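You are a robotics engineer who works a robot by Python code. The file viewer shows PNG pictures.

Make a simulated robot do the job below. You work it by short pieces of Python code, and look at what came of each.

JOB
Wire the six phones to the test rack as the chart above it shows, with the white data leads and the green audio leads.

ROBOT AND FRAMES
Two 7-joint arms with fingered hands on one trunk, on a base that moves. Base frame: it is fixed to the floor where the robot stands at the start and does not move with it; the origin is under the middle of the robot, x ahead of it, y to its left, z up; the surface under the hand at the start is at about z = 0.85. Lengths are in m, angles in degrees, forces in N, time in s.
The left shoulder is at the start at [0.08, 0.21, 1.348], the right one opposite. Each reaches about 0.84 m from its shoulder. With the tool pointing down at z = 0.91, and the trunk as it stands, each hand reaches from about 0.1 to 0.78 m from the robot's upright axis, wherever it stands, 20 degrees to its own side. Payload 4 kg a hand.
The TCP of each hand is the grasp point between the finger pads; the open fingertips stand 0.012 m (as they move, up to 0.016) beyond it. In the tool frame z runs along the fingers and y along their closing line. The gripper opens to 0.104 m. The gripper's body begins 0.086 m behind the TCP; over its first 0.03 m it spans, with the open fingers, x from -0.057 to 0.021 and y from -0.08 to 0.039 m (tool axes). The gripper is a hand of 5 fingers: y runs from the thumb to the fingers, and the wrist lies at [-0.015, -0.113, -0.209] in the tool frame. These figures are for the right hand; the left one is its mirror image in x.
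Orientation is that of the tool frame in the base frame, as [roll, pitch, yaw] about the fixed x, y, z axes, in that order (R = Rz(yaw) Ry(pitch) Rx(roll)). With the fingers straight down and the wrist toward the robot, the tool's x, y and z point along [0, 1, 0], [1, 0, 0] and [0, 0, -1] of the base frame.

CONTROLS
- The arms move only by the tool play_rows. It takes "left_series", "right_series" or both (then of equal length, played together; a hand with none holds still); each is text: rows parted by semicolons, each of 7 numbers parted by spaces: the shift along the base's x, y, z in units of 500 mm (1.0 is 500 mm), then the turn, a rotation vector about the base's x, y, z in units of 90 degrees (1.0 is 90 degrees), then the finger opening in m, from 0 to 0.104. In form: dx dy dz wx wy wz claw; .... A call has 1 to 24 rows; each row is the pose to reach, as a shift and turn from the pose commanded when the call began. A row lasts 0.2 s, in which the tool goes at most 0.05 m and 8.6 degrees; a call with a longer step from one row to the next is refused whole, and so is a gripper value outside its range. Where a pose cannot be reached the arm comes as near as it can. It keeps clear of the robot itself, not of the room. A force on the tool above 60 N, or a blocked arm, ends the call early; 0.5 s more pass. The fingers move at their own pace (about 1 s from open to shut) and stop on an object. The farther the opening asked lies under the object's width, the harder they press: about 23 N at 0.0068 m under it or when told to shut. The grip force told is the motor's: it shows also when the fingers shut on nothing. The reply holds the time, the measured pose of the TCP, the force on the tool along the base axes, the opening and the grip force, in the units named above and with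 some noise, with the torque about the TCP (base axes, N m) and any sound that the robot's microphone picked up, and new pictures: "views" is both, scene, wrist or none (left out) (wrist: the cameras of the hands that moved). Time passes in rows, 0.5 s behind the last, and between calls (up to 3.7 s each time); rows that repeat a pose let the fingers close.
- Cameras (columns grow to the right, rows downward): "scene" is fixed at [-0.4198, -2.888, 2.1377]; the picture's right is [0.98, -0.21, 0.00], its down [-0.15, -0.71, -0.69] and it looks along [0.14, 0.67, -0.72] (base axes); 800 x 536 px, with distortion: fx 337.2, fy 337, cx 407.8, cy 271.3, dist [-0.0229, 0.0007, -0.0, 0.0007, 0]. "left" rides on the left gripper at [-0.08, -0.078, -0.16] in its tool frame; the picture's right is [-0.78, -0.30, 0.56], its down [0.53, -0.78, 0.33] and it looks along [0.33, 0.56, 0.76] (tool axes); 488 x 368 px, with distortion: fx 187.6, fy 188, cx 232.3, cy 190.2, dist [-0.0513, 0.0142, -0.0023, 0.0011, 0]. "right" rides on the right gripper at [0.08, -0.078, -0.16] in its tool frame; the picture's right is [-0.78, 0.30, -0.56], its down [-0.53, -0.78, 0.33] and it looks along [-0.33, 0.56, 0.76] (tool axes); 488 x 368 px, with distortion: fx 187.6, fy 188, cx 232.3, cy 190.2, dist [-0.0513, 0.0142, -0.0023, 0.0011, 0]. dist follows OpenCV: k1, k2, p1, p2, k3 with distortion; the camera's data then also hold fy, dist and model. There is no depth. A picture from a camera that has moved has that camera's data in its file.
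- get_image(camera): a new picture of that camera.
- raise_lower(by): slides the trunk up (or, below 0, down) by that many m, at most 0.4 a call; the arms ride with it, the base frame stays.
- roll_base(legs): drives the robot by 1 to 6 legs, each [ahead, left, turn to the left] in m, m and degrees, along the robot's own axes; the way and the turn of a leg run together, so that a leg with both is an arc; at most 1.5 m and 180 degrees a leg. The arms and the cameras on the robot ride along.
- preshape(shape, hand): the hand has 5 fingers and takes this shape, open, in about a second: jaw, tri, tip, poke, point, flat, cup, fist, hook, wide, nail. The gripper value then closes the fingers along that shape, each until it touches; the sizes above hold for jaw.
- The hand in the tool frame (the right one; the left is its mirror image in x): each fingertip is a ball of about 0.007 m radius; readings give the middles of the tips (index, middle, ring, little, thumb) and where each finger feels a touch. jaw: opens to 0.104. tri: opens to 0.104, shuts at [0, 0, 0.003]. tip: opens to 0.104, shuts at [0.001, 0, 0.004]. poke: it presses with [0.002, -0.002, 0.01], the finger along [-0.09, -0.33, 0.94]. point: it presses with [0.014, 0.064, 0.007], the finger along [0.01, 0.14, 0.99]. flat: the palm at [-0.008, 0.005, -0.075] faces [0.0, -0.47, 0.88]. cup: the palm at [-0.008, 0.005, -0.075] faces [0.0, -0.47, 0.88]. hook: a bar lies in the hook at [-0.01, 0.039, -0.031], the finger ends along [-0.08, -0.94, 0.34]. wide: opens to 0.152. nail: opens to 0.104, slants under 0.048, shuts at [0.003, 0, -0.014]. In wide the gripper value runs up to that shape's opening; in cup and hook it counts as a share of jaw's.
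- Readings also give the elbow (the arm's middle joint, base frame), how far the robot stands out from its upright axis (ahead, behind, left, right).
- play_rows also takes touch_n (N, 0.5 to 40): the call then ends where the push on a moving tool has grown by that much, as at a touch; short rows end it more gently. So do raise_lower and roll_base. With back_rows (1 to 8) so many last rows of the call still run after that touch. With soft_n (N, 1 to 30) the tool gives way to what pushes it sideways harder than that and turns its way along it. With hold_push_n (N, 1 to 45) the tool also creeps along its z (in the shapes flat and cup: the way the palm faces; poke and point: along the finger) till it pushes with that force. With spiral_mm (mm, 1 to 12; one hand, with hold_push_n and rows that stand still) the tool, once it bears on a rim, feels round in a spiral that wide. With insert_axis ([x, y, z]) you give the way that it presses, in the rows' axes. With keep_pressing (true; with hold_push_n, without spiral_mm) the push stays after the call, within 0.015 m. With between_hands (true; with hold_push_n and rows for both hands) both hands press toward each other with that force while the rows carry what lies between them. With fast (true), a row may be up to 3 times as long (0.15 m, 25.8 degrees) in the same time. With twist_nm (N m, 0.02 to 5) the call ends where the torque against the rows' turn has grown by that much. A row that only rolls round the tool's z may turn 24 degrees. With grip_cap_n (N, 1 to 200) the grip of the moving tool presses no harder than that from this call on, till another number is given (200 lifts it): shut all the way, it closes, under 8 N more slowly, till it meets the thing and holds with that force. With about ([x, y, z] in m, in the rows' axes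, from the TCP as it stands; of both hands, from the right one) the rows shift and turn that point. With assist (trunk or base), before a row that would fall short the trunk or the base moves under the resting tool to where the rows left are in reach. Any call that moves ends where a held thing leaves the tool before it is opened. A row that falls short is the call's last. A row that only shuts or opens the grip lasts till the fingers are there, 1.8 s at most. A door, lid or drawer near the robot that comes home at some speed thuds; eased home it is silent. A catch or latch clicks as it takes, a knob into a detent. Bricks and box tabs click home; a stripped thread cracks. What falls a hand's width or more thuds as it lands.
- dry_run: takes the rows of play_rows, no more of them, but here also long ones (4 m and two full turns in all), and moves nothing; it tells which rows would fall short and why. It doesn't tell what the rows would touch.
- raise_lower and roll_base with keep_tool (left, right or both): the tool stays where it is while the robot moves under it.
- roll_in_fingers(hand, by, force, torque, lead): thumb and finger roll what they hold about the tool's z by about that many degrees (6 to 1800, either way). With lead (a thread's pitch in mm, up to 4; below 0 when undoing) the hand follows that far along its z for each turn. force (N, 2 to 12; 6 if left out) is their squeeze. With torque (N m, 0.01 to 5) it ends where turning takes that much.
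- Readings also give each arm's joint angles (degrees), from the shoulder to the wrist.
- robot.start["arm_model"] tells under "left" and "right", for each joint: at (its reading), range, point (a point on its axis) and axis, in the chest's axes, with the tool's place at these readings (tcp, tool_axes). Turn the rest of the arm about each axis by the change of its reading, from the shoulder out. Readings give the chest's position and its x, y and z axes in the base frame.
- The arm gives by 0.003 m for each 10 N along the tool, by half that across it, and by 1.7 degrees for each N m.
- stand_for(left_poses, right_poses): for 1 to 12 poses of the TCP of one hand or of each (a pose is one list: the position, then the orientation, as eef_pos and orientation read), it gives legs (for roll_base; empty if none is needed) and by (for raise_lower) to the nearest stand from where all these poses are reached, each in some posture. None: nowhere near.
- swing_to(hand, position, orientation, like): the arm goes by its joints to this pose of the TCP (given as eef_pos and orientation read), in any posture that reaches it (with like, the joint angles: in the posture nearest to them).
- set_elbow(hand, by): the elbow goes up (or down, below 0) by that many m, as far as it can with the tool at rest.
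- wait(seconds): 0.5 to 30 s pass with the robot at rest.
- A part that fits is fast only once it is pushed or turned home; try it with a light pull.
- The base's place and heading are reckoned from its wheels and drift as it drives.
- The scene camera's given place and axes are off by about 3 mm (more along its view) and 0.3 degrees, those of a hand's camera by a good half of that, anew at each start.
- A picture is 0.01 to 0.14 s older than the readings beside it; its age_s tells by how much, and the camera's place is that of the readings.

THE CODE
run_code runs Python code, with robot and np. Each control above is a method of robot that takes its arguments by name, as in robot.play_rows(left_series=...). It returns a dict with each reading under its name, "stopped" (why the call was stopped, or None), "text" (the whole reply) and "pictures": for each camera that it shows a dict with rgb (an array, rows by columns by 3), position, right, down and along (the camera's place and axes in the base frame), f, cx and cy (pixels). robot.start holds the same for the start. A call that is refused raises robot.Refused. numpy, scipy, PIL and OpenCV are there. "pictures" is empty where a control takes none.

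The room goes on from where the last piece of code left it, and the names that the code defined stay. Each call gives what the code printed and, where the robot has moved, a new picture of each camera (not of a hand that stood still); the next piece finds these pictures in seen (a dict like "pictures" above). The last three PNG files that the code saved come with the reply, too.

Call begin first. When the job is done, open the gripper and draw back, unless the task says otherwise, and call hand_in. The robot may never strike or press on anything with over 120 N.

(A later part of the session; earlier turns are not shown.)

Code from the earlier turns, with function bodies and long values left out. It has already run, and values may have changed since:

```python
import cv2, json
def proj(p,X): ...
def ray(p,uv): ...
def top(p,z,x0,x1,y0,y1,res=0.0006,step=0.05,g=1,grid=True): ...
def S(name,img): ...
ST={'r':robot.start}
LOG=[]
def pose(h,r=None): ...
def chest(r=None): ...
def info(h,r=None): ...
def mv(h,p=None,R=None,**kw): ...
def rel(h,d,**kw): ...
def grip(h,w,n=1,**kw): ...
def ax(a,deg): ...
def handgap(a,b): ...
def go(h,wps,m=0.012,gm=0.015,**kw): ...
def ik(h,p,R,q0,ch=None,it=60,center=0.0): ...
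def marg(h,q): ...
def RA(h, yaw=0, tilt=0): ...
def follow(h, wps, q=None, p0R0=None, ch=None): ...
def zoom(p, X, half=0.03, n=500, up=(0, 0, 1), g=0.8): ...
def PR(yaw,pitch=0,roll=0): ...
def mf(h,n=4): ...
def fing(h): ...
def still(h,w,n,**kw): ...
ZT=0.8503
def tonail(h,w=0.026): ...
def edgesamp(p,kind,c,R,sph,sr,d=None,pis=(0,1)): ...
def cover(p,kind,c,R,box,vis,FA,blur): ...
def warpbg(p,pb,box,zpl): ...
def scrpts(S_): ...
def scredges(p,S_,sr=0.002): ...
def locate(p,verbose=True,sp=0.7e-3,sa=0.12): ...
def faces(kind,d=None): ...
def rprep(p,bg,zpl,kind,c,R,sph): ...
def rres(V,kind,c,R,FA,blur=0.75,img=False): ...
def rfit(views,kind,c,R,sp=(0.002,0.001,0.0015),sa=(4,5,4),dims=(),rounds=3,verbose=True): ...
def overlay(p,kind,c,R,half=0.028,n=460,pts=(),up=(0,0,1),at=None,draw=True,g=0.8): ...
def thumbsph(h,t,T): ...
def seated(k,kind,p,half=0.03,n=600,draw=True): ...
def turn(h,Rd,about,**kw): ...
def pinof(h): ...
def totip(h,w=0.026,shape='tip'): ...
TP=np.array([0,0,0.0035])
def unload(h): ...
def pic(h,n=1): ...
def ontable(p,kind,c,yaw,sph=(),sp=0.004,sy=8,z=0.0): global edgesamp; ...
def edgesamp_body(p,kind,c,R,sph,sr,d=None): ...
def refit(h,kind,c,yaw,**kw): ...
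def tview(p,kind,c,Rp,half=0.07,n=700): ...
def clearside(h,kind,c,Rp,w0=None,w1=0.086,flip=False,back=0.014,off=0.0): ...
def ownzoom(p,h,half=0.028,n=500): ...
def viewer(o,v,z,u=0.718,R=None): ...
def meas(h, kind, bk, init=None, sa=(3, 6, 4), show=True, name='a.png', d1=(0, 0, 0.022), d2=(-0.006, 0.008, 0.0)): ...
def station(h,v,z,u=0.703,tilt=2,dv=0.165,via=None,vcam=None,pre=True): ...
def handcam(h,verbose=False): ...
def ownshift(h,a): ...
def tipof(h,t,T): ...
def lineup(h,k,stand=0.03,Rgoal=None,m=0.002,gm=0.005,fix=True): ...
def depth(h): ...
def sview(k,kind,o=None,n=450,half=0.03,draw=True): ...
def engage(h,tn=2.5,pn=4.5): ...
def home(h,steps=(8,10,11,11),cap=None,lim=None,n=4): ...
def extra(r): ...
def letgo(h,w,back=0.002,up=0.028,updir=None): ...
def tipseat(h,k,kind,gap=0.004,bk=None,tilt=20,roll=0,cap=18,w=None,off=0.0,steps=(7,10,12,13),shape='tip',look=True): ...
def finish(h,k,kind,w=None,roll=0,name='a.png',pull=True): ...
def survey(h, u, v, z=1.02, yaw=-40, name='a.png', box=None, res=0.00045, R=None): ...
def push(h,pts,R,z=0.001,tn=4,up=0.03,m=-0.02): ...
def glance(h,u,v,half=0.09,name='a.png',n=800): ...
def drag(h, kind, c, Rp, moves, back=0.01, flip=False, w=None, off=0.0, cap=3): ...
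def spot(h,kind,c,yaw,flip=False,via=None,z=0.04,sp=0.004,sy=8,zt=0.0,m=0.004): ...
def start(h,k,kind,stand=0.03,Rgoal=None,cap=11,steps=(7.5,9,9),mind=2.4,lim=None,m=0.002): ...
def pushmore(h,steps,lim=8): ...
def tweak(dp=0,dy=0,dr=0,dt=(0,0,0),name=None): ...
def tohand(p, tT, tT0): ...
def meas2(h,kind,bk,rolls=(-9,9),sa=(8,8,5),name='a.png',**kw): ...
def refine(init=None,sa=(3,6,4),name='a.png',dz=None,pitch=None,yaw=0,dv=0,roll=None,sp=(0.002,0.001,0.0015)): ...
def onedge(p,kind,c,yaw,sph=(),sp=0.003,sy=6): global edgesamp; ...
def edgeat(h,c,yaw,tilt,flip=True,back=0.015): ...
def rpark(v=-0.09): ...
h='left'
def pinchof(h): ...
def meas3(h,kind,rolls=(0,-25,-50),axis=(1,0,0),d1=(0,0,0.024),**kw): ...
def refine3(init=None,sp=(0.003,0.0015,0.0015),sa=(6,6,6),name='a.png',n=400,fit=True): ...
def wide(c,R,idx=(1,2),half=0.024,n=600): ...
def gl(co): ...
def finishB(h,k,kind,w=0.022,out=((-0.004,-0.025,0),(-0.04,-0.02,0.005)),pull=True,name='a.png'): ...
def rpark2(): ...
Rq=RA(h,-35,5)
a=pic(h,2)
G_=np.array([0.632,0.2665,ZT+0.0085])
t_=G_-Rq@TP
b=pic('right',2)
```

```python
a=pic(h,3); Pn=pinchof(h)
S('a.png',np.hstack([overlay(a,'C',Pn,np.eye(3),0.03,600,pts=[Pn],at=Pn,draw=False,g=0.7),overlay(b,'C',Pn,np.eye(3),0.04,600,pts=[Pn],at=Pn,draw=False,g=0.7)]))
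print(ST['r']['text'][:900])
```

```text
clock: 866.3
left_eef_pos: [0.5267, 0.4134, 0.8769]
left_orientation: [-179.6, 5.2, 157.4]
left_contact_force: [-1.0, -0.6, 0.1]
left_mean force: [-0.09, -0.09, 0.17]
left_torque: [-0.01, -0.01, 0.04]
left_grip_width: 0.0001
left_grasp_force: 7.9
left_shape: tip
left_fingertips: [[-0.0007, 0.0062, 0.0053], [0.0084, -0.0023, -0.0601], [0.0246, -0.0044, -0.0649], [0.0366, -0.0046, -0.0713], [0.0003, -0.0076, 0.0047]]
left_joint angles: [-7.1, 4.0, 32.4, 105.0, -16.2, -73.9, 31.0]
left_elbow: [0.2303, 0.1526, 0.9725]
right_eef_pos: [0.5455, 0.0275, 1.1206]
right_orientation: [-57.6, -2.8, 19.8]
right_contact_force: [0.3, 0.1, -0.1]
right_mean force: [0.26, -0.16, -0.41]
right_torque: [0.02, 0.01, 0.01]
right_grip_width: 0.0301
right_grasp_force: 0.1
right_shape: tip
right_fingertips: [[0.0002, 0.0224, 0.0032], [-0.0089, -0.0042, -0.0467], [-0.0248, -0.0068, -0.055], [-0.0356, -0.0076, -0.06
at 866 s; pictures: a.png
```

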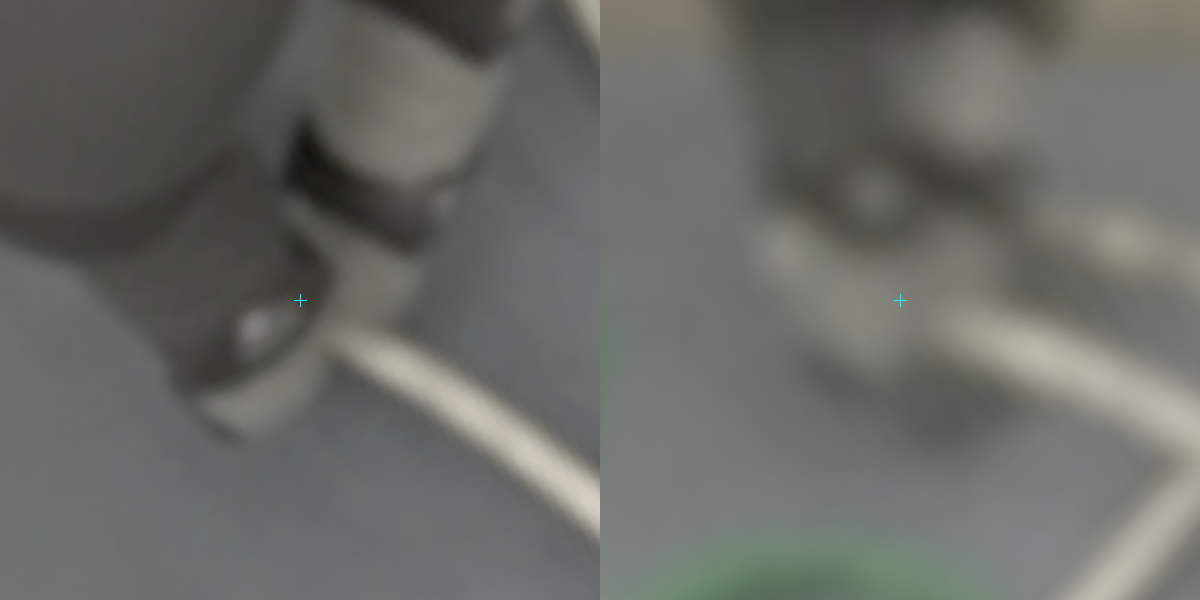

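```python
r=rel(h,[0.0,0.0,0.05],dl=0.006,touch_n=3,ok=True); b0=pic('right',2)
r=rel(h,[-0.01,-0.02,0.06],dl=0.006,touch_n=3,ok=True,hold=3); print(mf(h,3)); fing(h)
b=pic('right',2); a=pic(h,2)
S('b.png',np.hstack([zoom(x,[0.65,0.25,0.92],0.11,600)['rgb'] for x in (b0,b)]))
```

```text
[ 0.12 -0.4  -0.09]
  w 0.0001 g 8.2 idx [-0.7  6.2  5.3] th [ 0.3 -7.6  4.7] touch None
at 873 s; pictures: scene, left, b.png
```

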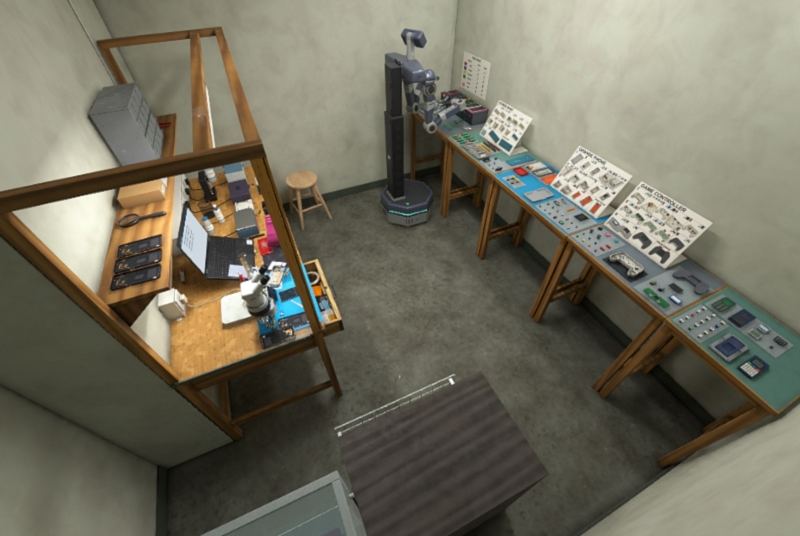

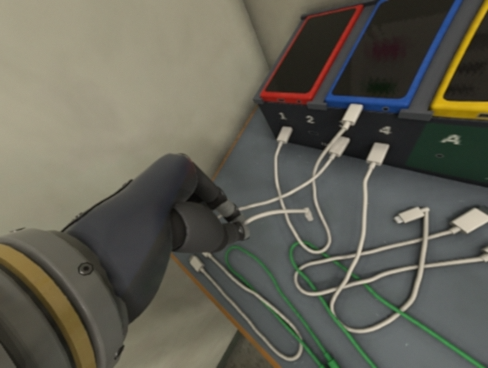

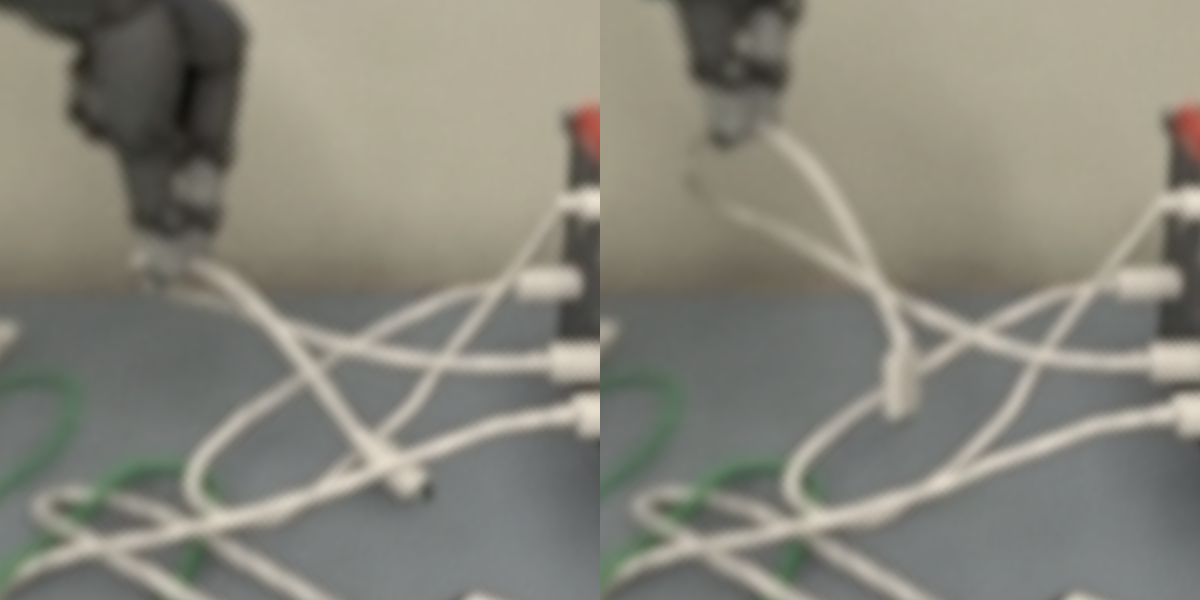

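```python
def pxof(z,uv):
    return z['position'], (z['along']+z['right']*(uv[0]-z['cx'])/z['f']+z['down']*(uv[1]-z['cy'])/z['fy'])
def tri2(rays):
    A=np.zeros((3,3));bb=np.zeros(3)
    for o,d in rays:
        d=d/np.linalg.norm(d); Mx=np.eye(3)-np.outer(d,d); A+=Mx; bb+=Mx@o
    X=np.linalg.solve(A,bb); return X,[round(float(np.linalg.norm(np.cross(X-o,d/np.linalg.norm(d))))*1000,1) for o,d in rays]
zb=zoom(b,[0.65,0.25,0.92],0.11,600)
Xp,e=tri2([pxof(zb,(300,380)),(a['position'],ray(a,np.array([[308.,214]]))[0])]); print(Xp,e)
S('a.png',np.hstack([zoom(x,Xp,0.035,600)['rgb'] for x in (a,b)])); print(a['position'],b['position'])
```

```text
Traceback (most recent call last):
  File "code127", line 10, in <module>
    Xp,e=tri2([pxof(zb,(300,380)),(a['position'],ray(a,np.array([[308.,214]]))[0])]); print(Xp,e)
         ~~~~^^^^^^^^^^^^^^^^^^^^^^^^^^^^^^^^^^^^^^^^^^^^^^^^^^^^^^^^^^^^^^^^^^^^^^^
  File "code127", line 8, in tri2
    X=np.linalg.solve(A,bb); return X,[round(float(np.linalg.norm(np.cross(X-o,d/np.linalg.norm(d))))*1000,1) for o,d in rays]
                                                                  ~~~~~~~~^^^^^^^^^^^^^^^^^^^^^^^^^
ValueError: At least one array has zero dimension
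at 873 s; pictures: none, as the robot has not moved
```

```python
def rawray(p,uv): return p['position'],np.asarray(ray(p,np.array([uv],float))).reshape(3)
Xp,e=tri2([pxof(zb,(300,380)),rawray(a,(308,214))]); print(Xp,e)
S('a.png',np.hstack([zoom(x,Xp,0.035,600)['rgb'] for x in (a,b)])); print(a['position'],b['position'])
```

```text
[0.6497 0.239  0.8928] [0.1, 0.1]
[0.6015 0.1722 1.1531] [ 0.6409 -0.2539  1.1034]
at 873 s; pictures: a.png
```

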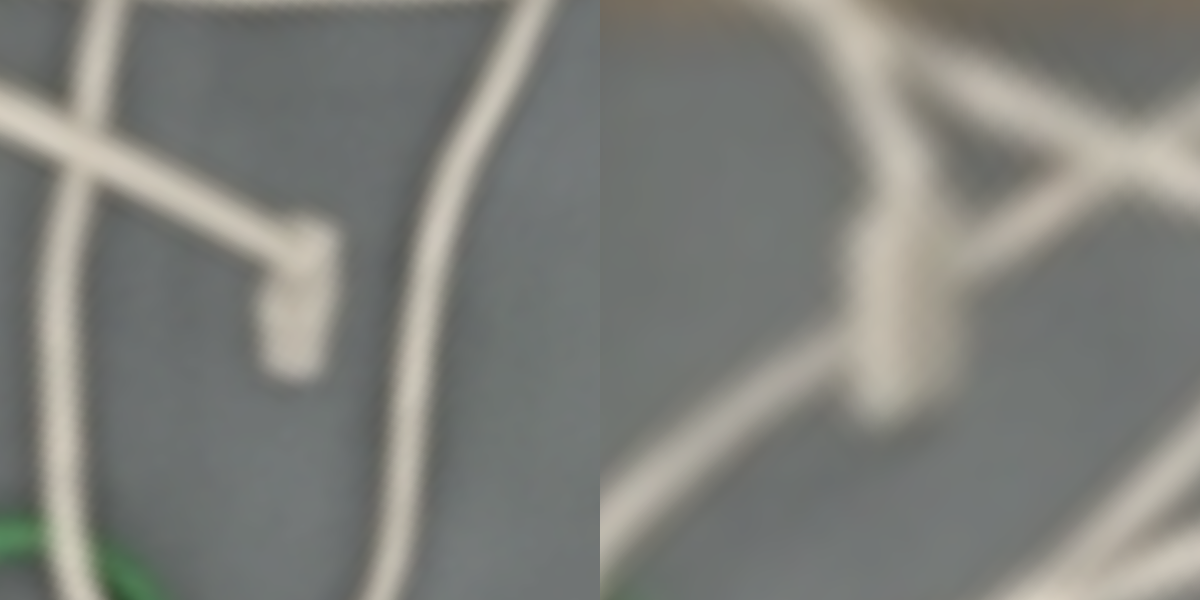

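```python
Pn=pinchof('left'); print(Pn,Xp-Pn)
def reach(h,Pp,R,via=None,ch=None):
    wps=(via or [])+[(np.asarray(Pp)-R@TP,R)]
    q,mm=follow(h,wps,ch=ch); return None if q is None else (q.round(0),round(marg(h,q)),round(mm),ik(h,wps[-1][0],R,q,ch,it=3)[2][3].round(3))
for yl in (-60,-75,-90):
  for tl in (15,30):
    RL=RA('left',yl,tl); PL=np.array([0.60,0.21,1.02]); dd=PR(yl)[:,0]
    for tr in (50,65):
        RR=RA('right',yl+180,tr); PRr=PL+dd*0.058+[0,0,-0.02]
        print(yl,tl,tr,'gap',handgap((PL-RL@TP,RL),(PRr-RR@TP,RR)),'L',reach('left',PL,RL),'R',reach('right',PRr,RR))
```

```text
[0.5916 0.2703 0.985 ] [ 0.0581 -0.0313 -0.0922]
-60 15 50 gap 0.045 L (array([  -3.,   18.,   34.,  125.,    4., -103.,    5.]), 12, 12, array([0.332, 0.092, 0.982])) R (array([-23.,  40., -23.,  68.,  48., -54.,  26.]), 61, 16, array([ 0.418, -0.251,  1.029]))
-60 15 65 gap 0.045 L (array([  -3.,   18.,   34.,  125.,    4., -103.,    5.]), 12, 12, array([0.332, 0.092, 0.982])) R (array([-24.,  36., -16.,  63.,  65., -50.,  14.]), 61, 18, array([ 0.4  , -0.254,  1.017]))
-60 30 50 gap 0.045 L (array([  1.,  14.,  42., 123.,  24., -99.,   7.]), 16, 16, array([0.313, 0.095, 0.978])) R (array([-23.,  40., -23.,  68.,  48., -54.,  26.]), 61, 16, array([ 0.418, -0.251,  1.029]))
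-60 30 65 gap 0.045 L (array([  1.,  14.,  42., 123.,  24., -99.,   7.]), 16, 16, array([0.313, 0.095, 0.978])) R (array([-24.,  36., -16.,  63.,  65., -50.,  14.]), 61, 18, array([ 0.4  , -0.254,  1.017]))
-75 15 50 gap 0.045 L (array([   3.,   22.,   35.,  121.,   14., -108.,  -11.]), 7, 7, array([0.353, 0.1  , 0.988])) R (array([-25.,  31., -27.,  82.,  24., -51.,  53.]), 64, 17, array([ 0.384, -0.263,  1.007]))
-75 15 65 gap 0.045 L (array([   3.,   22.,   35.,  121.,   14., -108.,  -11.]), 7, 7, array([0.353, 0.1  , 0.988])) R (array([-25.,  25., -21.,  79.,  41., -38.,  41.]), 68, 18, array([ 0.354, -0.274,  0.992]))
-75 30 50 gap 0.045 L (array([   7.,   22.,   42.,  115.,   29., -109.,   -9.]), 6, 6, array([0.355, 0.106, 0.989])) R (array([-25.,  31., -27.,  82.,  24., -51.,  53.]), 64, 17, array([ 0.384, -0.263,  1.007]))
-75 30 65 gap 0.045 L (array([   7.,   22.,   42.,  115.,   29., -109.,   -9.]), 6, 6, array([0.355, 0.106, 0.989])) R (array([-25.,  25., -21.,  79.,  41., -38.,  41.]), 68, 18, array([ 0.354, -0.274,  0.992]))
-90 15 50 gap 0.045 L (array([   8.,   27.,   35.,  114.,   21., -115.,  -25.]), 0, 0, array([0.377, 0.112, 0.997])) R (array([-30.,  27., -30.,  88.,  -3., -55.,  82.]), 59, 17, array([ 0.362, -0.262,  0.997]))
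-90 15 65 gap 0.045 L (array([   8.,   27.,   35.,  114.,   21., -115.,  -25.]), 0, 0, array([0.377, 0.112, 0.997])) R (array([-32.,  18., -22.,  88.,   1., -35.,  81.]), 59, 19, array([ 0.321, -0.28 ,  0.981]))
-90 30 50 gap 0.045 L (array([  23.,   26.,   27.,  106.,   39., -115.,  -16.]), 0, 0, array([0.365, 0.143, 0.995])) R (array([-30.,  27., -30.,  88.,  -3., -55.,  82.]), 59, 17, array([ 0.362, -0.262,  0.997]))
-90 30 65 gap 0.045 L (array([  23.,   26.,   27.,  106.,   39., -115.,  -16.]), 0, 0, array([0.365, 0.143, 0.995])) R (array([-32.,  18., -22.,  88.,   1., -35.,  81.]), 59, 19, array([ 0.321, -0.28 ,  0.981]))
at 873 s; pictures: none, as the robot has not moved
```

```python
RL=RA('left',-60,15); PL=np.array([0.585,0.225,1.015]); dd=PR(-60)[:,0]
go('left',[(pose('left')[0]+[0,0,0.025],None),(PL-RL@TP,RL)],dl=0.012,da=3,chunk=8,hold=2); info('left')
RR=RA('right',120,55); PRr=PL+dd*0.058+[0,0,-0.025]; tR=PRr-RR@TP-RR[:,2]*0.07
grip('right',0.022,2)
go('right',[(tR+[0,-0.06,0.03],RR),(tR,RR)],m=0.005,chunk=8,hold=2); info('right')
a=pic('left',2); b=pic('right',2); Xg=PL+dd*0.07+[0,0,-0.05]
za,zb=zoom(a,Xg,0.06,700),zoom(b,Xg,0.06,700)
S('a.png',np.hstack([za['rgb'],zb['rgb']]))
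```

```text
left p [0.5867 0.2259 1.0186] x [-0.48  0.84 -0.26] z [ 0.13 -0.22 -0.97] F [ 0.1 -0.  -0.4] T [-0.01  0.    0.  ] w 0.0001 g 7.8 
   q [-0.6, 15.4, 35.7, 126.4, 7.1, -102.1, 2.4] elb [0.319 0.092 0.977] stop None
right p [0.6447 0.1223 1.0316] x [-0.29  0.5   0.82] z [-0.41  0.71 -0.58] F [ 0.4  0.3 -0.9] T [ 0.01  0.03 -0.01] w 0.0225 g 0.1 
   q [-19.4, 38.3, -18.2, 72.3, 53.1, -60.3, 22.4] elb [ 0.417 -0.26   1.023] stop None
at 883 s; pictures: scene, right, left, a.png
```

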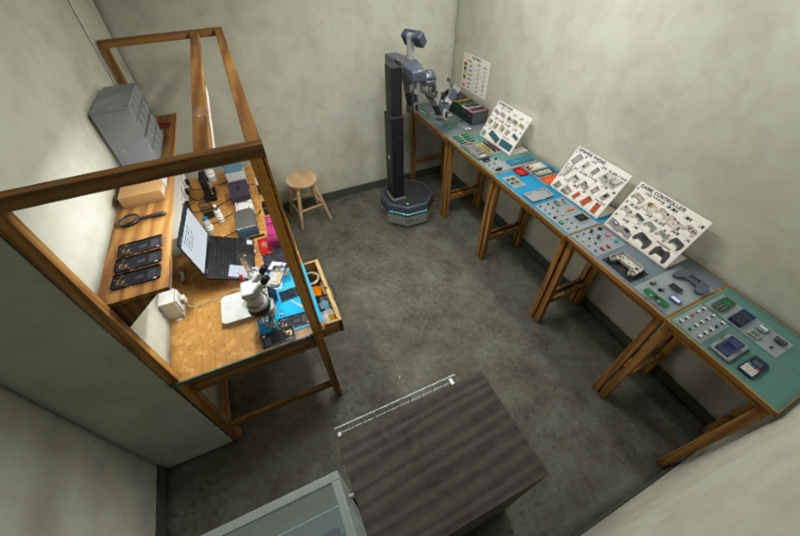

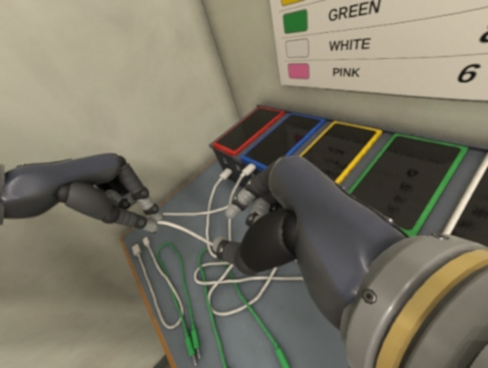

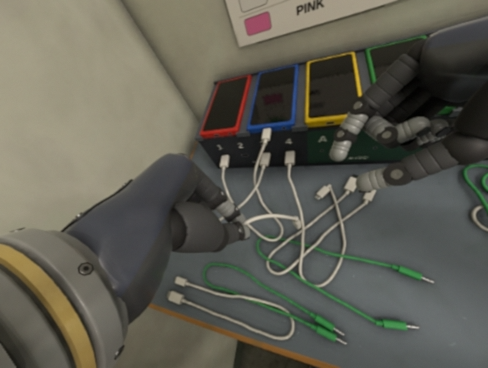

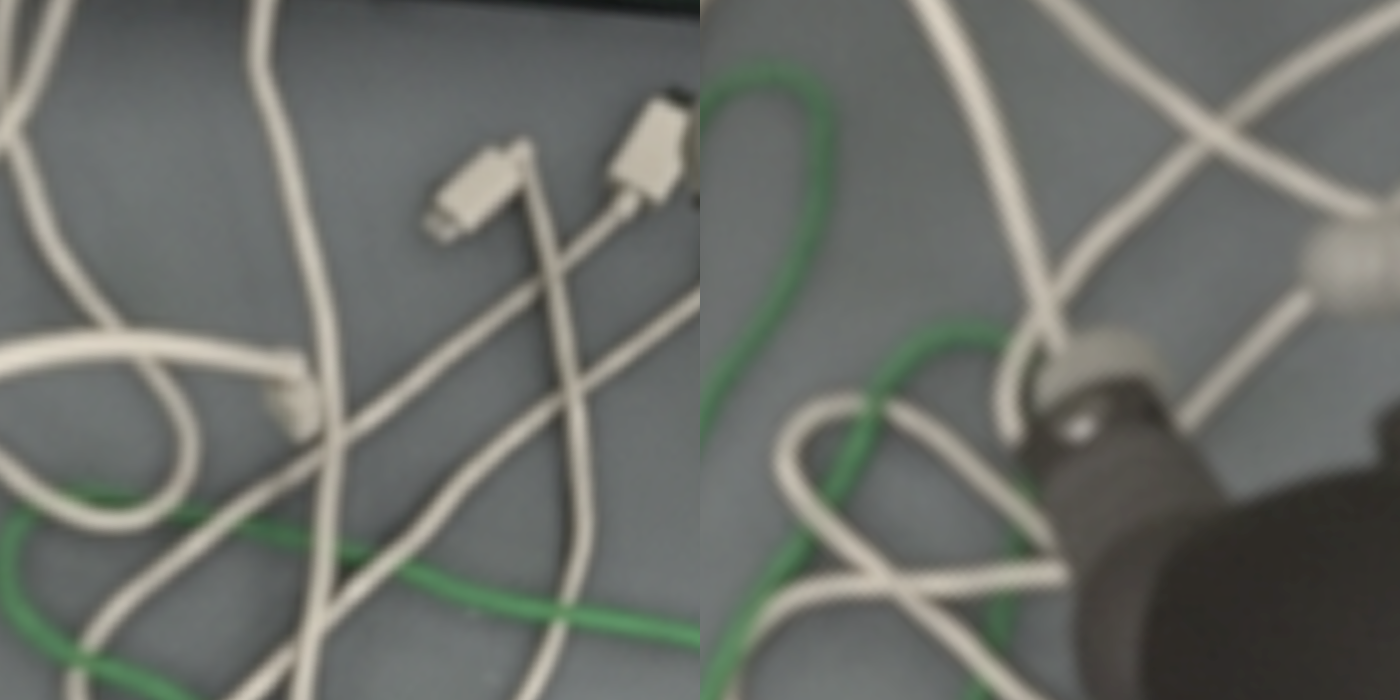

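```python
go('right',[(tR-RR[:,1]*0.07+[0,0,-0.07],RR)],m=0.005,chunk=8,hold=2)
b2=pic('right',2); zb2=zoom(b2,Xg,0.06,700)
S('a.png',np.hstack([za['rgb'],zb2['rgb']])); print(a['position'],b['position'],b2['position'])
```

```text
[0.5369 0.1567 1.1908] [0.6216 0.0108 1.1878] [ 0.5612 -0.0239  1.1169]
at 885 s; pictures: scene, right, a.png
```

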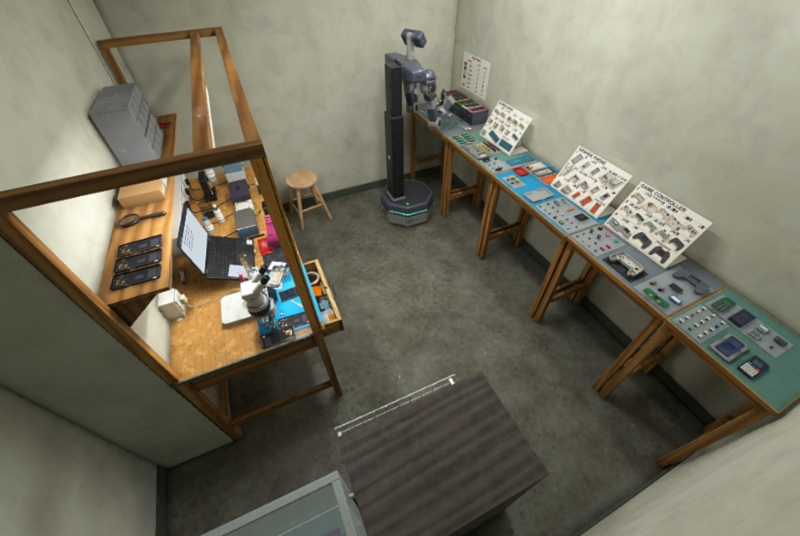

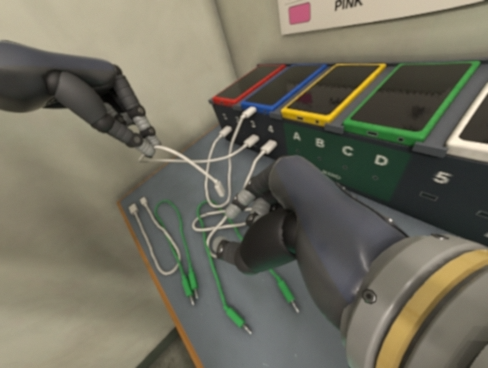

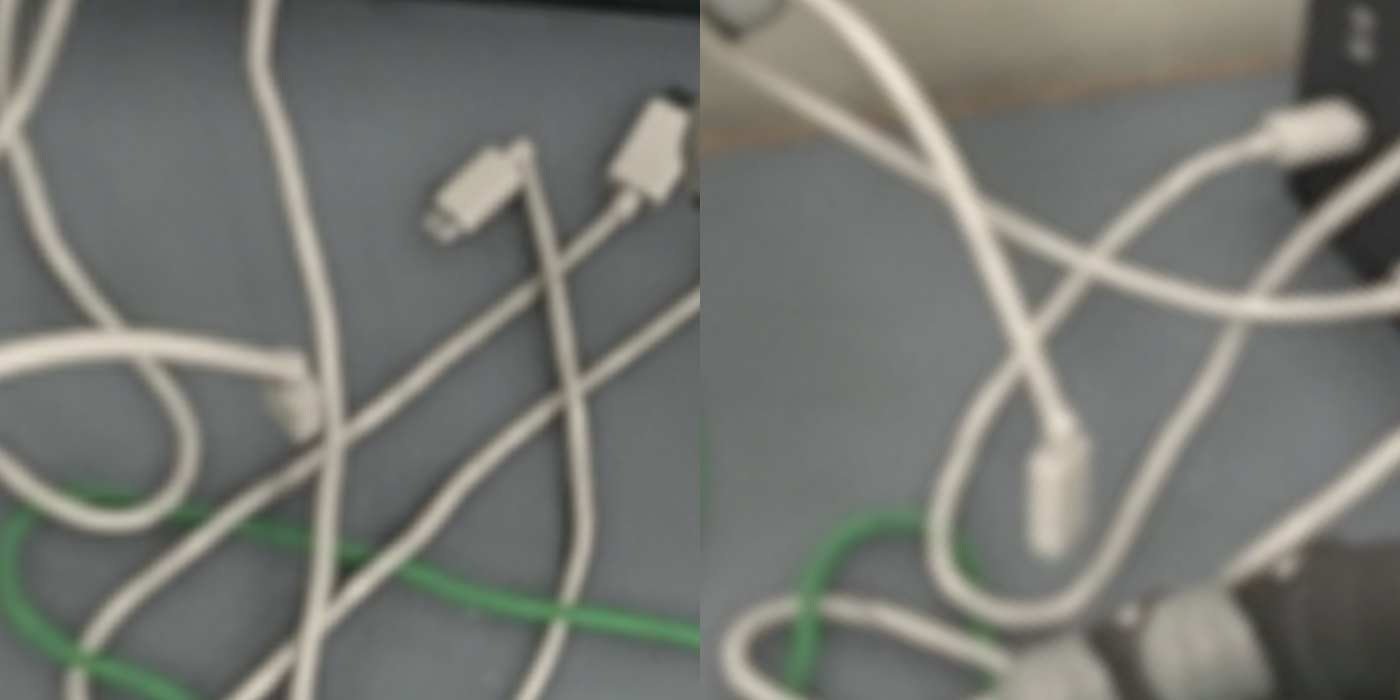

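```python
def curve3(zA,ptsA,others):
    out=[]
    for uv in ptsA:
        o,d=pxof(zA,uv); ts=np.linspace(0.08,0.45,1500); Xs=o+ts[:,None]*d/np.linalg.norm(d); cost=0
        for zB,pB in others:
            pB=np.array(pB,float); dense=np.vstack([np.linspace(pB[i],pB[i+1],60) for i in range(len(pB)-1)])
            q=proj(zB,Xs); cost=cost+np.nan_to_num(np.min(((q[:,None]-dense[None])**2).sum(2),1),nan=1e9)
        i=cost.argmin(); out.append(np.r_[Xs[i],np.sqrt(cost[i])])
    return np.array(out)
pa_=[(0,360),(60,347),(120,342),(180,347),(240,358),(290,367),(310,371)]
pb_=[(215,0),(262,80),(300,170),(335,270),(362,345),(380,400)]
pb2=[(110,0),(170,60),(215,115),(255,180),(290,255),(325,335),(362,415)]
C3=curve3(zb2,pb2[1:],[(za,pa_),(zb,pb_)]); print(C3.round(4))
print(curve3(zb2,pb2[1:],[(za,pa_)]).round(4))
```

```text
[[ 0.6003  0.2065  1.0024 15.4083]
 [ 0.6055  0.196   0.9962  7.4736]
 [ 0.6104  0.1892  0.9863  1.6655]
 [ 0.615   0.184   0.973   4.6005]
 [ 0.6197  0.1788  0.9579  4.8748]
 [ 0.6248  0.1722  0.9429  7.7515]]
[[0.6014 0.2132 0.9991 0.1922]
 [0.6072 0.2043 0.9916 0.1355]
 [0.6108 0.1906 0.9854 1.2333]
 [0.6174 0.1933 0.9666 0.5814]
 [0.623  0.1899 0.9492 0.1119]
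 [0.6307 0.1906 0.9266 0.0472]]
at 885 s; pictures: none, as the robot has not moved
```

```python
C3=curve3(zb2,pb2[1:],[(zb,pb_)]); print(C3.round(4))
print(tri2([pxof(za,(292,368)),pxof(zb2,(362,418))]))
print(tri2([pxof(za,(298,420)),pxof(zb2,(352,545))]))
print(pinchof('left'))
```

```text
[[0.5995 0.2023 1.0045 0.4254]
 [0.6055 0.196  0.9962 0.5243]
 [0.6104 0.189  0.9864 0.2164]
 [0.6149 0.1838 0.9732 0.7495]
 [0.6196 0.1784 0.9582 0.596 ]
 [0.6246 0.1715 0.9435 0.218 ]]
(array([0.6255, 0.1759, 0.9387]), [0.5, 0.5])
(array([0.6245, 0.1759, 0.9058]), [0.5, 0.5])
[0.5874 0.2255 1.015 ]
at 885 s; pictures: none, as the robot has not moved
```

```python
RR=RA('right',126,62); G_=np.array([0.6155,0.1850,0.9715]); tR=G_-RR@TP
go('right',[(tR-RR[:,2]*0.05,RR),(tR,RR)],m=0.005,gm=0.01,dl=0.012,chunk=8,hold=2); info('right')
a=pic('left',2); b=pic('right',2); Pr=pinchof('right')
za,zb=zoom(a,Pr,0.035,600),zoom(b,Pr,0.035,600)
def mark(z,X,col=(0,255,255)):
    for x in np.atleast_2d(X): cv2.drawMarker(z['rgb'],tuple(np.round(proj(z,x)).astype(int).tolist()),col,cv2.MARKER_CROSS,12,1)
tt,TT=pose('right'); ft=np.array(ST['r']['right_fingertips'])
for z in (za,zb): mark(z,Pr); mark(z,tt+ft[[0,4]]@TT.T,(255,0,0))
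S('a.png',np.hstack([za['rgb'],zb['rgb']]))
```

```text
right p [0.6174 0.184  0.9747] x [-0.28  0.38  0.88] z [-0.52  0.71 -0.47] F [ 0.7 -0.8 -0.4] T [ 0.03 -0.01  0.03] w 0.0225 g 0.2 
   q [-27.8, 39.5, -16.4, 53.9, 69.5, -50.3, 4.5] elb [ 0.409 -0.233  1.027] stop None
at 889 s; pictures: scene, right, a.png
```

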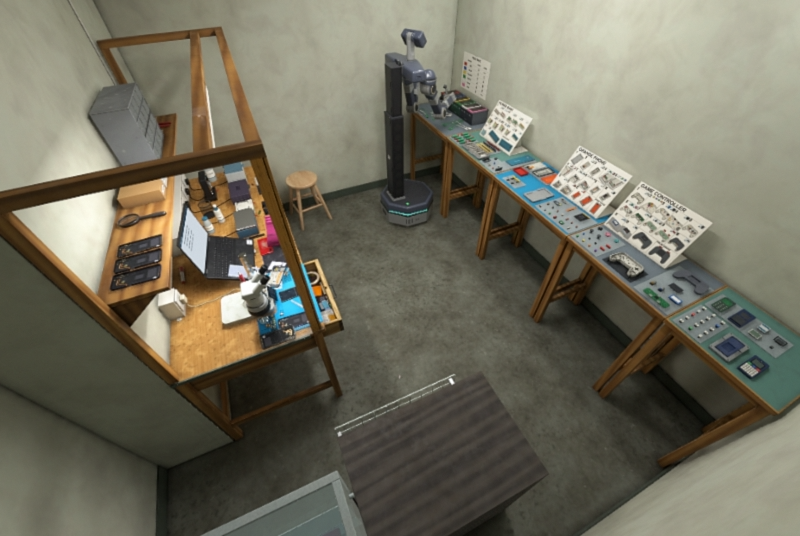

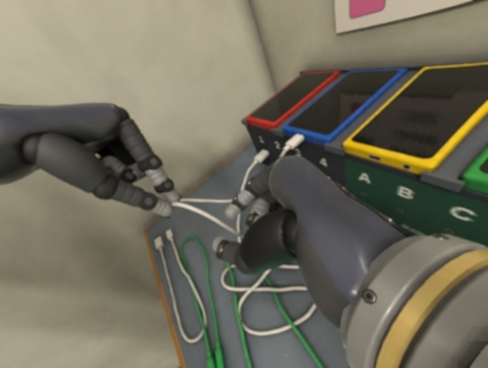

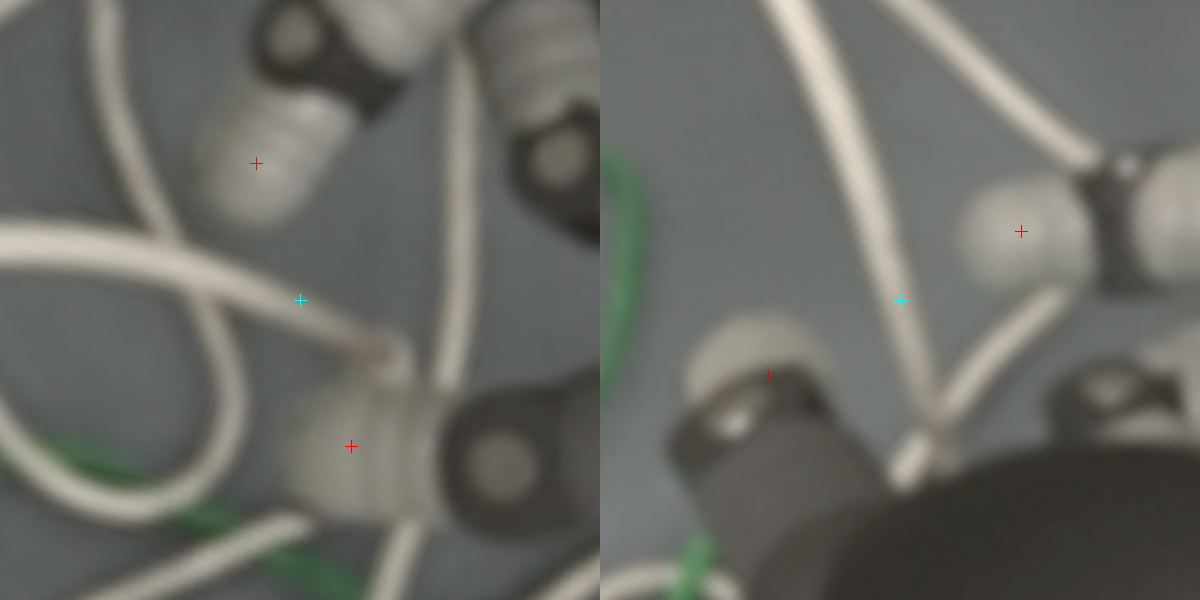

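```python
still('right',0.0,4,grip_cap_n=10); fing('right')
a0=pic('left',2); b0=pic('right',2); Pr0=pinchof('right')
rel('right',-RR[:,2]*0.008+RR[:,0]*0.004,dl=0.003,hold=2); fing('right'); print(mf('right',3))
a=pic('left',2); b=pic('right',2); Pr=pinchof('right')
zs=[zoom(a0,Pr0,0.035,400),zoom(a,Pr0,0.035,400),zoom(b0,Pr0,0.035,400),zoom(b,Pr,0.035,400)]
for z,x in zip(zs,(Pr0,Pr,Pr0,Pr)): mark(z,x)
S('a.png',np.hstack([z['rgb'] for z in zs]))
```

```text
w 0.0003 g 10.1 idx [2.7 2.4 4.2] th [-1.7 -2.8  2.7] touch None
  w 0.0003 g 9.8 idx [2.7 2.4 4.2] th [-1.8 -3.9  3.2] touch None
[-0.08  0.04 -0.19]
at 895 s; pictures: scene, right, a.png
```

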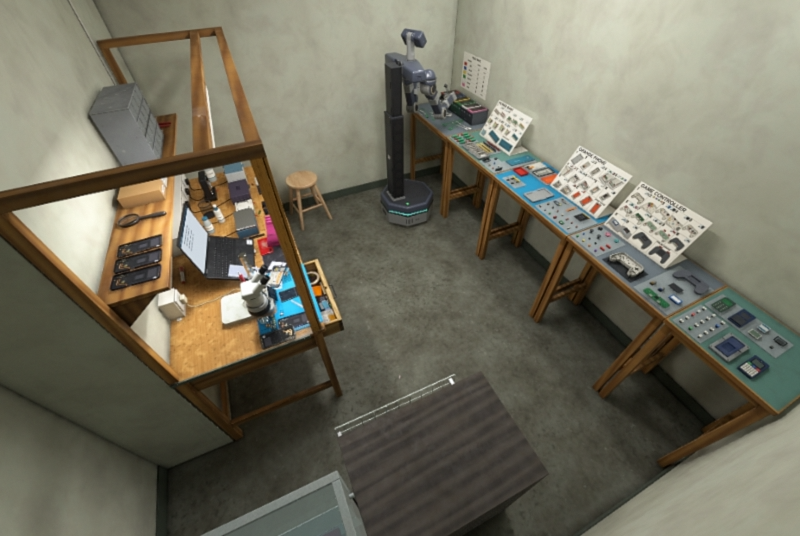

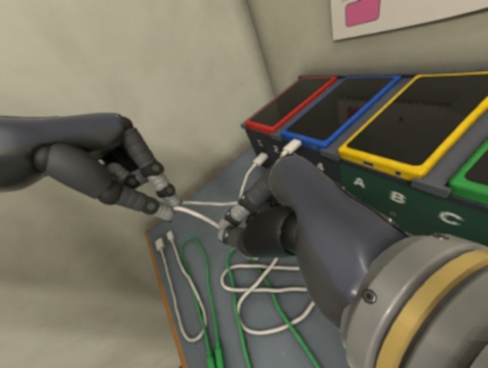

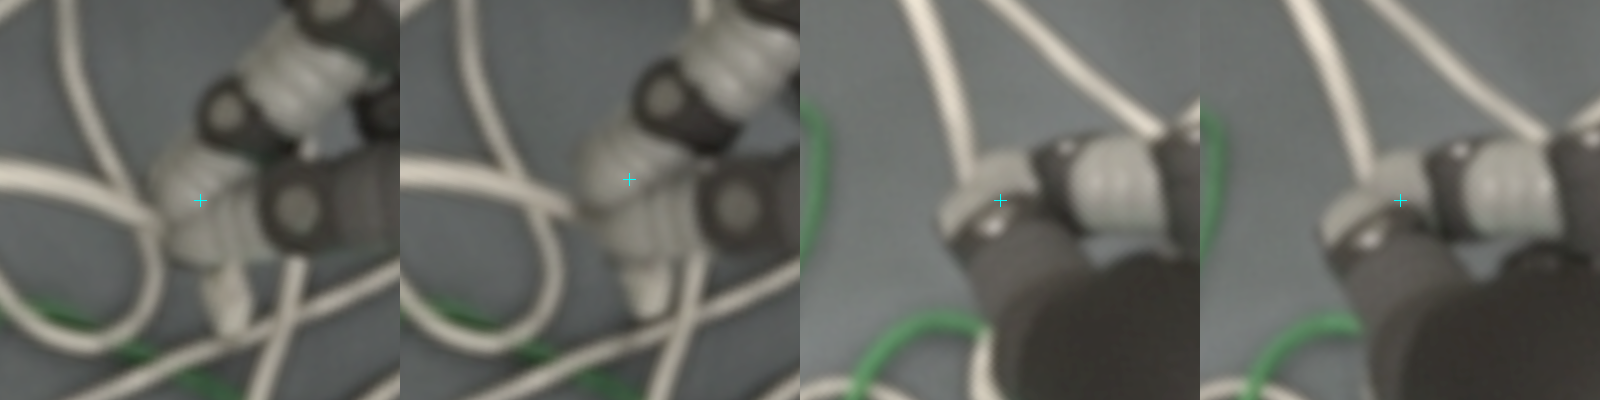

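```python
still('right',0.016,3); 
mv('right',tR+RR[:,2]*0.004-RR[:,1]*0.0008,RR,dl=0.004,hold=3)
a0=pic('left',2); b0=pic('right',2); Pr0=pinchof('right')
still('right',0.0,4,grip_cap_n=5); fing('right')
a=pic('left',2); b=pic('right',2); Pr=pinchof('right')
zs=[zoom(a0,Pr0,0.035,400),zoom(a,Pr0,0.035,400),zoom(b0,Pr0,0.035,400),zoom(b,Pr,0.035,400)]
for z,x in zip(zs,(Pr0,Pr,Pr0,Pr)): mark(z,x)
S('a.png',np.hstack([z['rgb'] for z in zs]))
```

```text
w 0.0001 g 5.6 idx [1.  7.4 5.6] th [-0.3 -6.9  5.4] touch None
at 902 s; pictures: scene, right, a.png
```

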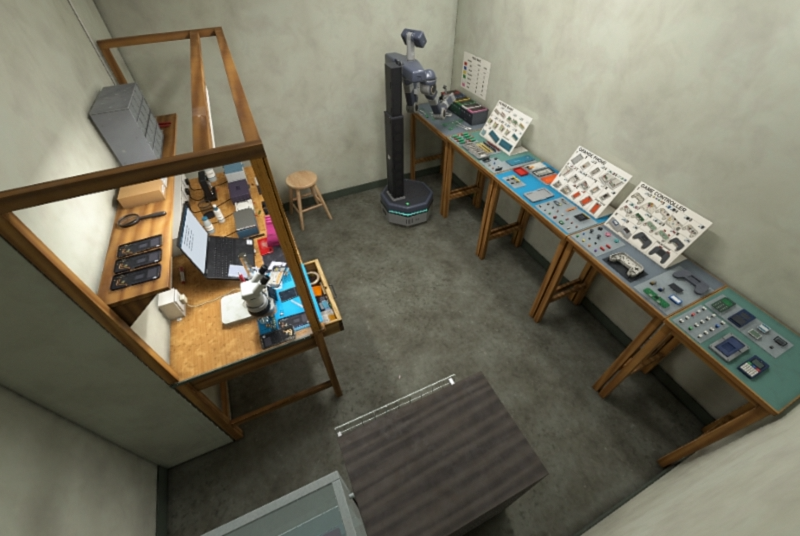

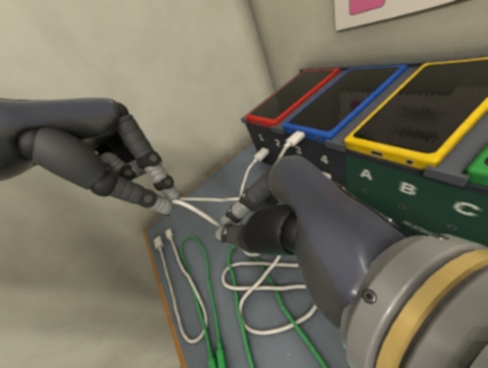

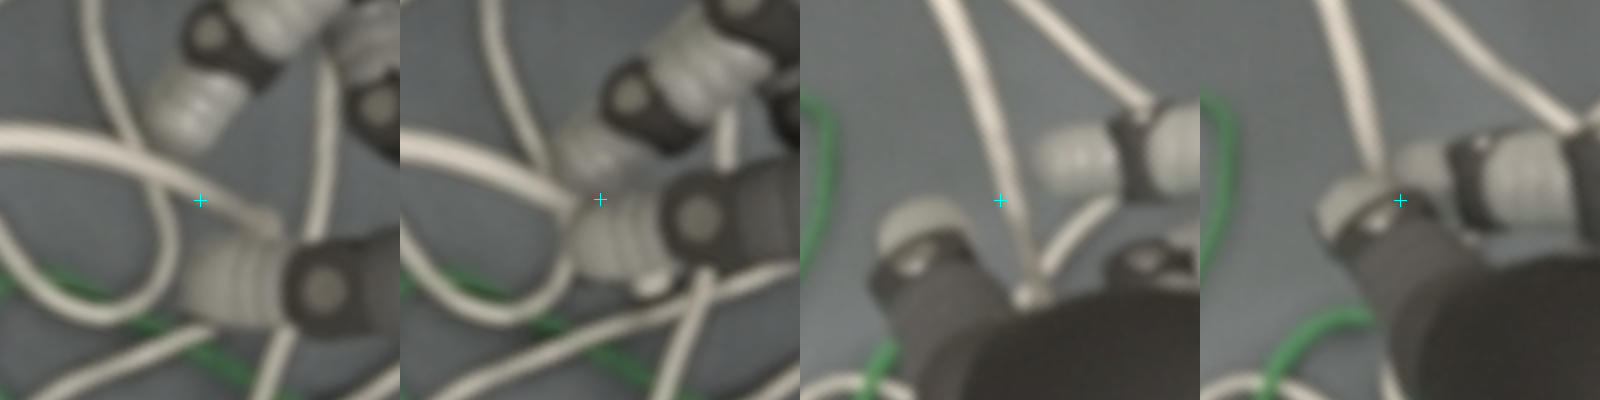

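```python
last=None
for r in LOG:
    for hh in ('left','right'):
        if r.get(hh+'_shape')=='tip' and r[hh+'_grip_width']<0.001:
            f=np.array(r[hh+'_fingertips'])*1000; s=(hh,round(np.linalg.norm(f[0]-f[4])),round(r[hh+'_grasp_force']/2)*2,r.get(hh+'_touch') is not None)
            if s!=last and not (hh=='left' and r['clock']>865): print(r['clock'],s); last=s
```

```text
13.4 ('right', 9, 24, False)
219.4 ('left', 12, 8, False)
761.8 ('left', 17, 4, True)
763.2 ('left', 17, 6, True)
765.2 ('left', 17, 8, True)
767.4 ('left', 17, 6, True)
768.4 ('left', 17, 8, True)
770.6 ('left', 17, 6, True)
773.4 ('left', 17, 8, True)
776.9 ('left', 17, 6, True)
779.6 ('left', 17, 8, True)
781.2 ('left', 17, 6, True)
786.5 ('left', 16, 6, True)
792.0 ('left', 17, 6, True)
797.8 ('left', 16, 12, True)
799.3 ('left', 16, 14, True)
800.4 ('left', 16, 16, True)
801.4 ('left', 15, 16, True)
804.1 ('left', 17, 16, True)
860.1 ('left', 14, 8, True)
890.6 ('right', 7, 10, False)
892.1 ('right', 8, 10, False)
901.9 ('right', 14, 6, False)
at 902 s; pictures: none, as the robot has not moved
```

```python
still('right',0.0,3,grip_cap_n=9); fing('right')
a0=pic('left',2); b0=pic('right',2); Pr0=pinchof('right')
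rel('right',-RR[:,2]*0.016+RR[:,0]*0.006,dl=0.003,hold=2); fing('right'); print(mf('right',3))
a=pic('left',2); b=pic('right',2); Pr=pinchof('right')
zs=[zoom(a0,Pr0,0.035,400),zoom(a,Pr0,0.035,400),zoom(b0,Pr0,0.035,400),zoom(b,Pr,0.035,400)]
for z,x in zip(zs,(Pr0,Pr,Pr0,Pr)): mark(z,x)
S('a.png',np.hstack([z['rgb'] for z in zs]))
```

```text
w 0.0001 g 8.8 idx [0.2 6.1 5.3] th [-0.3 -6.9  5.4] touch None
  w 0.0001 g 8.8 idx [0.2 6.1 5.3] th [-0.3 -6.9  5.4] touch None
[ 0.2  -0.06 -0.6 ]
at 905 s; pictures: scene, right, a.png
```

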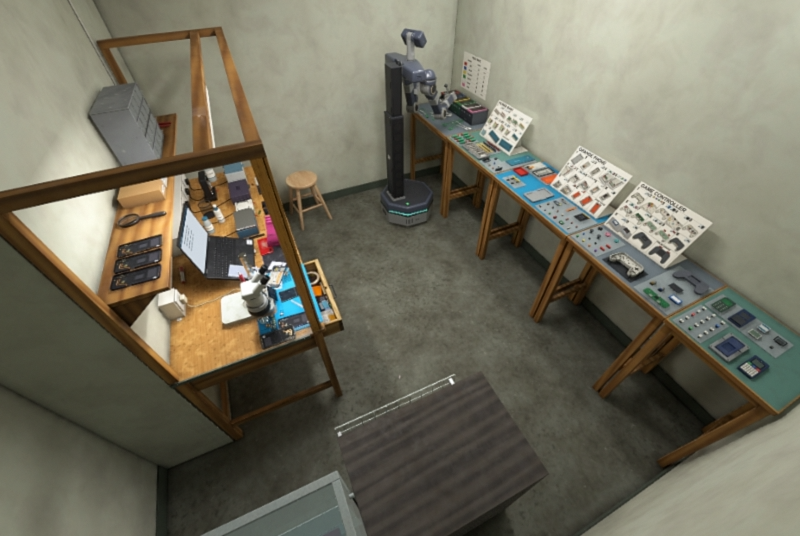

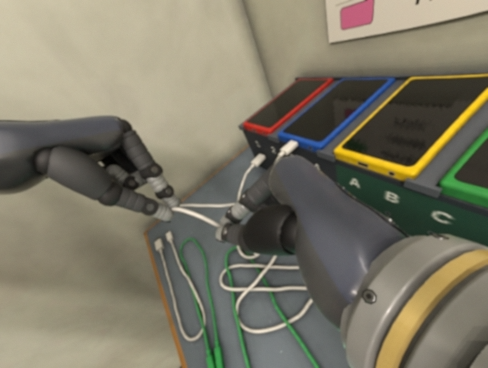

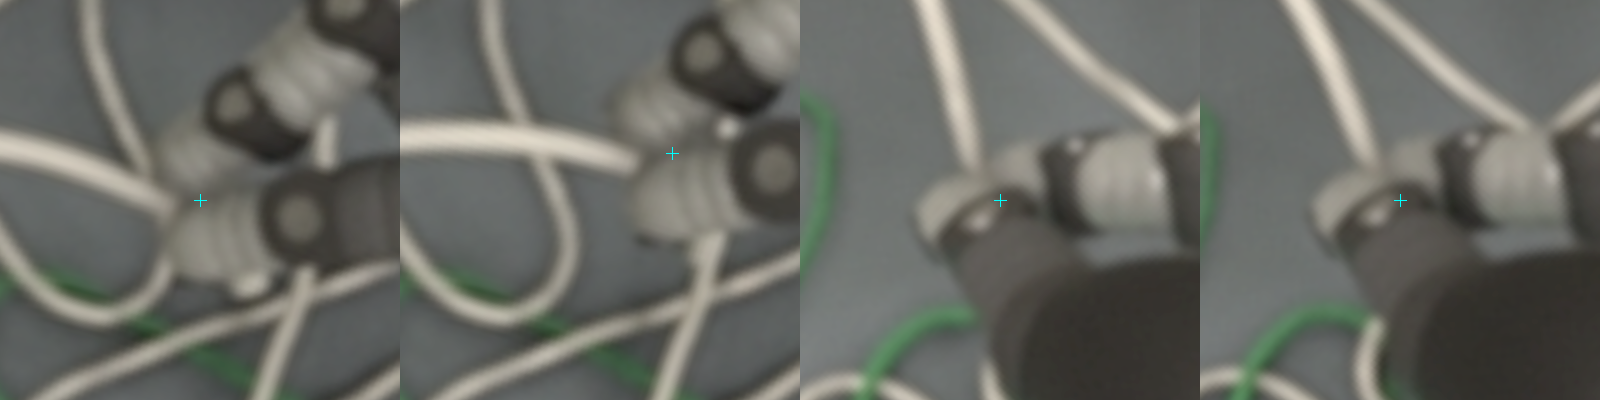

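```python
still('left',0.02,4); fing('left')
rel('left',-RL[:,2]*0.03+[-0.01,0.02,0],dl=0.008,hold=2); fing('right')
a=pic('left',2); S('a.png',zoom(a,pinchof('right')-[0,0,0.03],0.06,600)['rgb'])
# search a good pair of poses for taking the hanging plug
def holder(yaw,tilt=0,roll=0): return ax([0,0,1],yaw)@ax([1,0,0],roll)@RA('right',0,tilt)
out=[]
for d in (-45,-60,-75):
  for lean in (45,57):
    RT=RA('left',d,90-lean)
    for dz in (0.0,0.08):
      ch=chest(); ch=(ch[0]+[0,0,dz],ch[1])
      print(d,lean,dz,reach('left',[0.60,0.17,0.92],RT,ch=ch))
```

```text
w 0.0204 g 0.0 idx [ 0.4 17.   3.8] th [  0.4 -18.4   2.8] touch None
  w 0.0001 g 9.4 idx [0.2 6.1 5.3] th [-0.3 -6.9  5.4] touch None
-45 45 0.0 (array([-10., -24.,  31., 117.,  30., -43.,  38.]), 30, 20, array([0.121, 0.124, 1.005]))
-45 45 0.08 (array([ -9., -24.,  26., 103.,  36., -29.,  28.]), 42, 29, array([0.118, 0.122, 1.087]))
-45 57 0.0 (array([-15., -18.,  31., 121.,  11., -57.,  45.]), 26, 20, array([0.149, 0.129, 0.993]))
-45 57 0.08 (array([-10., -21.,  23., 108.,  11., -40.,  43.]), 39, 28, array([0.134, 0.123, 1.079]))
-60 45 0.0 (array([ -9., -14.,  42., 111.,  50., -61.,   9.]), 36, 18, array([0.167, 0.111, 0.986]))
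-60 45 0.08 (array([ -8., -16.,  37.,  97.,  58., -48.,  -4.]), 50, 31, array([0.156, 0.112, 1.07 ]))
-60 57 0.0 (array([-11., -11.,  38., 116.,  32., -66.,  15.]), 31, 17, array([0.181, 0.111, 0.982]))
-60 57 0.08 (array([-10., -16.,  33., 104.,  36., -49.,   9.]), 43, 29, array([0.158, 0.116, 1.069]))
-75 45 0.0 (array([ -3.,   0.,  48., 103.,  52., -83., -10.]), 32, 13, array([0.243, 0.095, 0.973]))
-75 45 0.08 (array([ -3.,  -3.,  46.,  90.,  57., -72., -22.]), 43, 33, array([0.224, 0.097, 1.055]))
-75 57 0.0 (array([ -5.,  -1.,  43., 110.,  40., -81.,  -7.]), 34, 14, array([0.236, 0.097, 0.973]))
-75 57 0.08 (array([ -6.,  -6.,  41.,  97.,  45., -66., -15.]), 49, 31, array([0.206, 0.102, 1.057]))
at 909 s; pictures: scene, left, a.png
```

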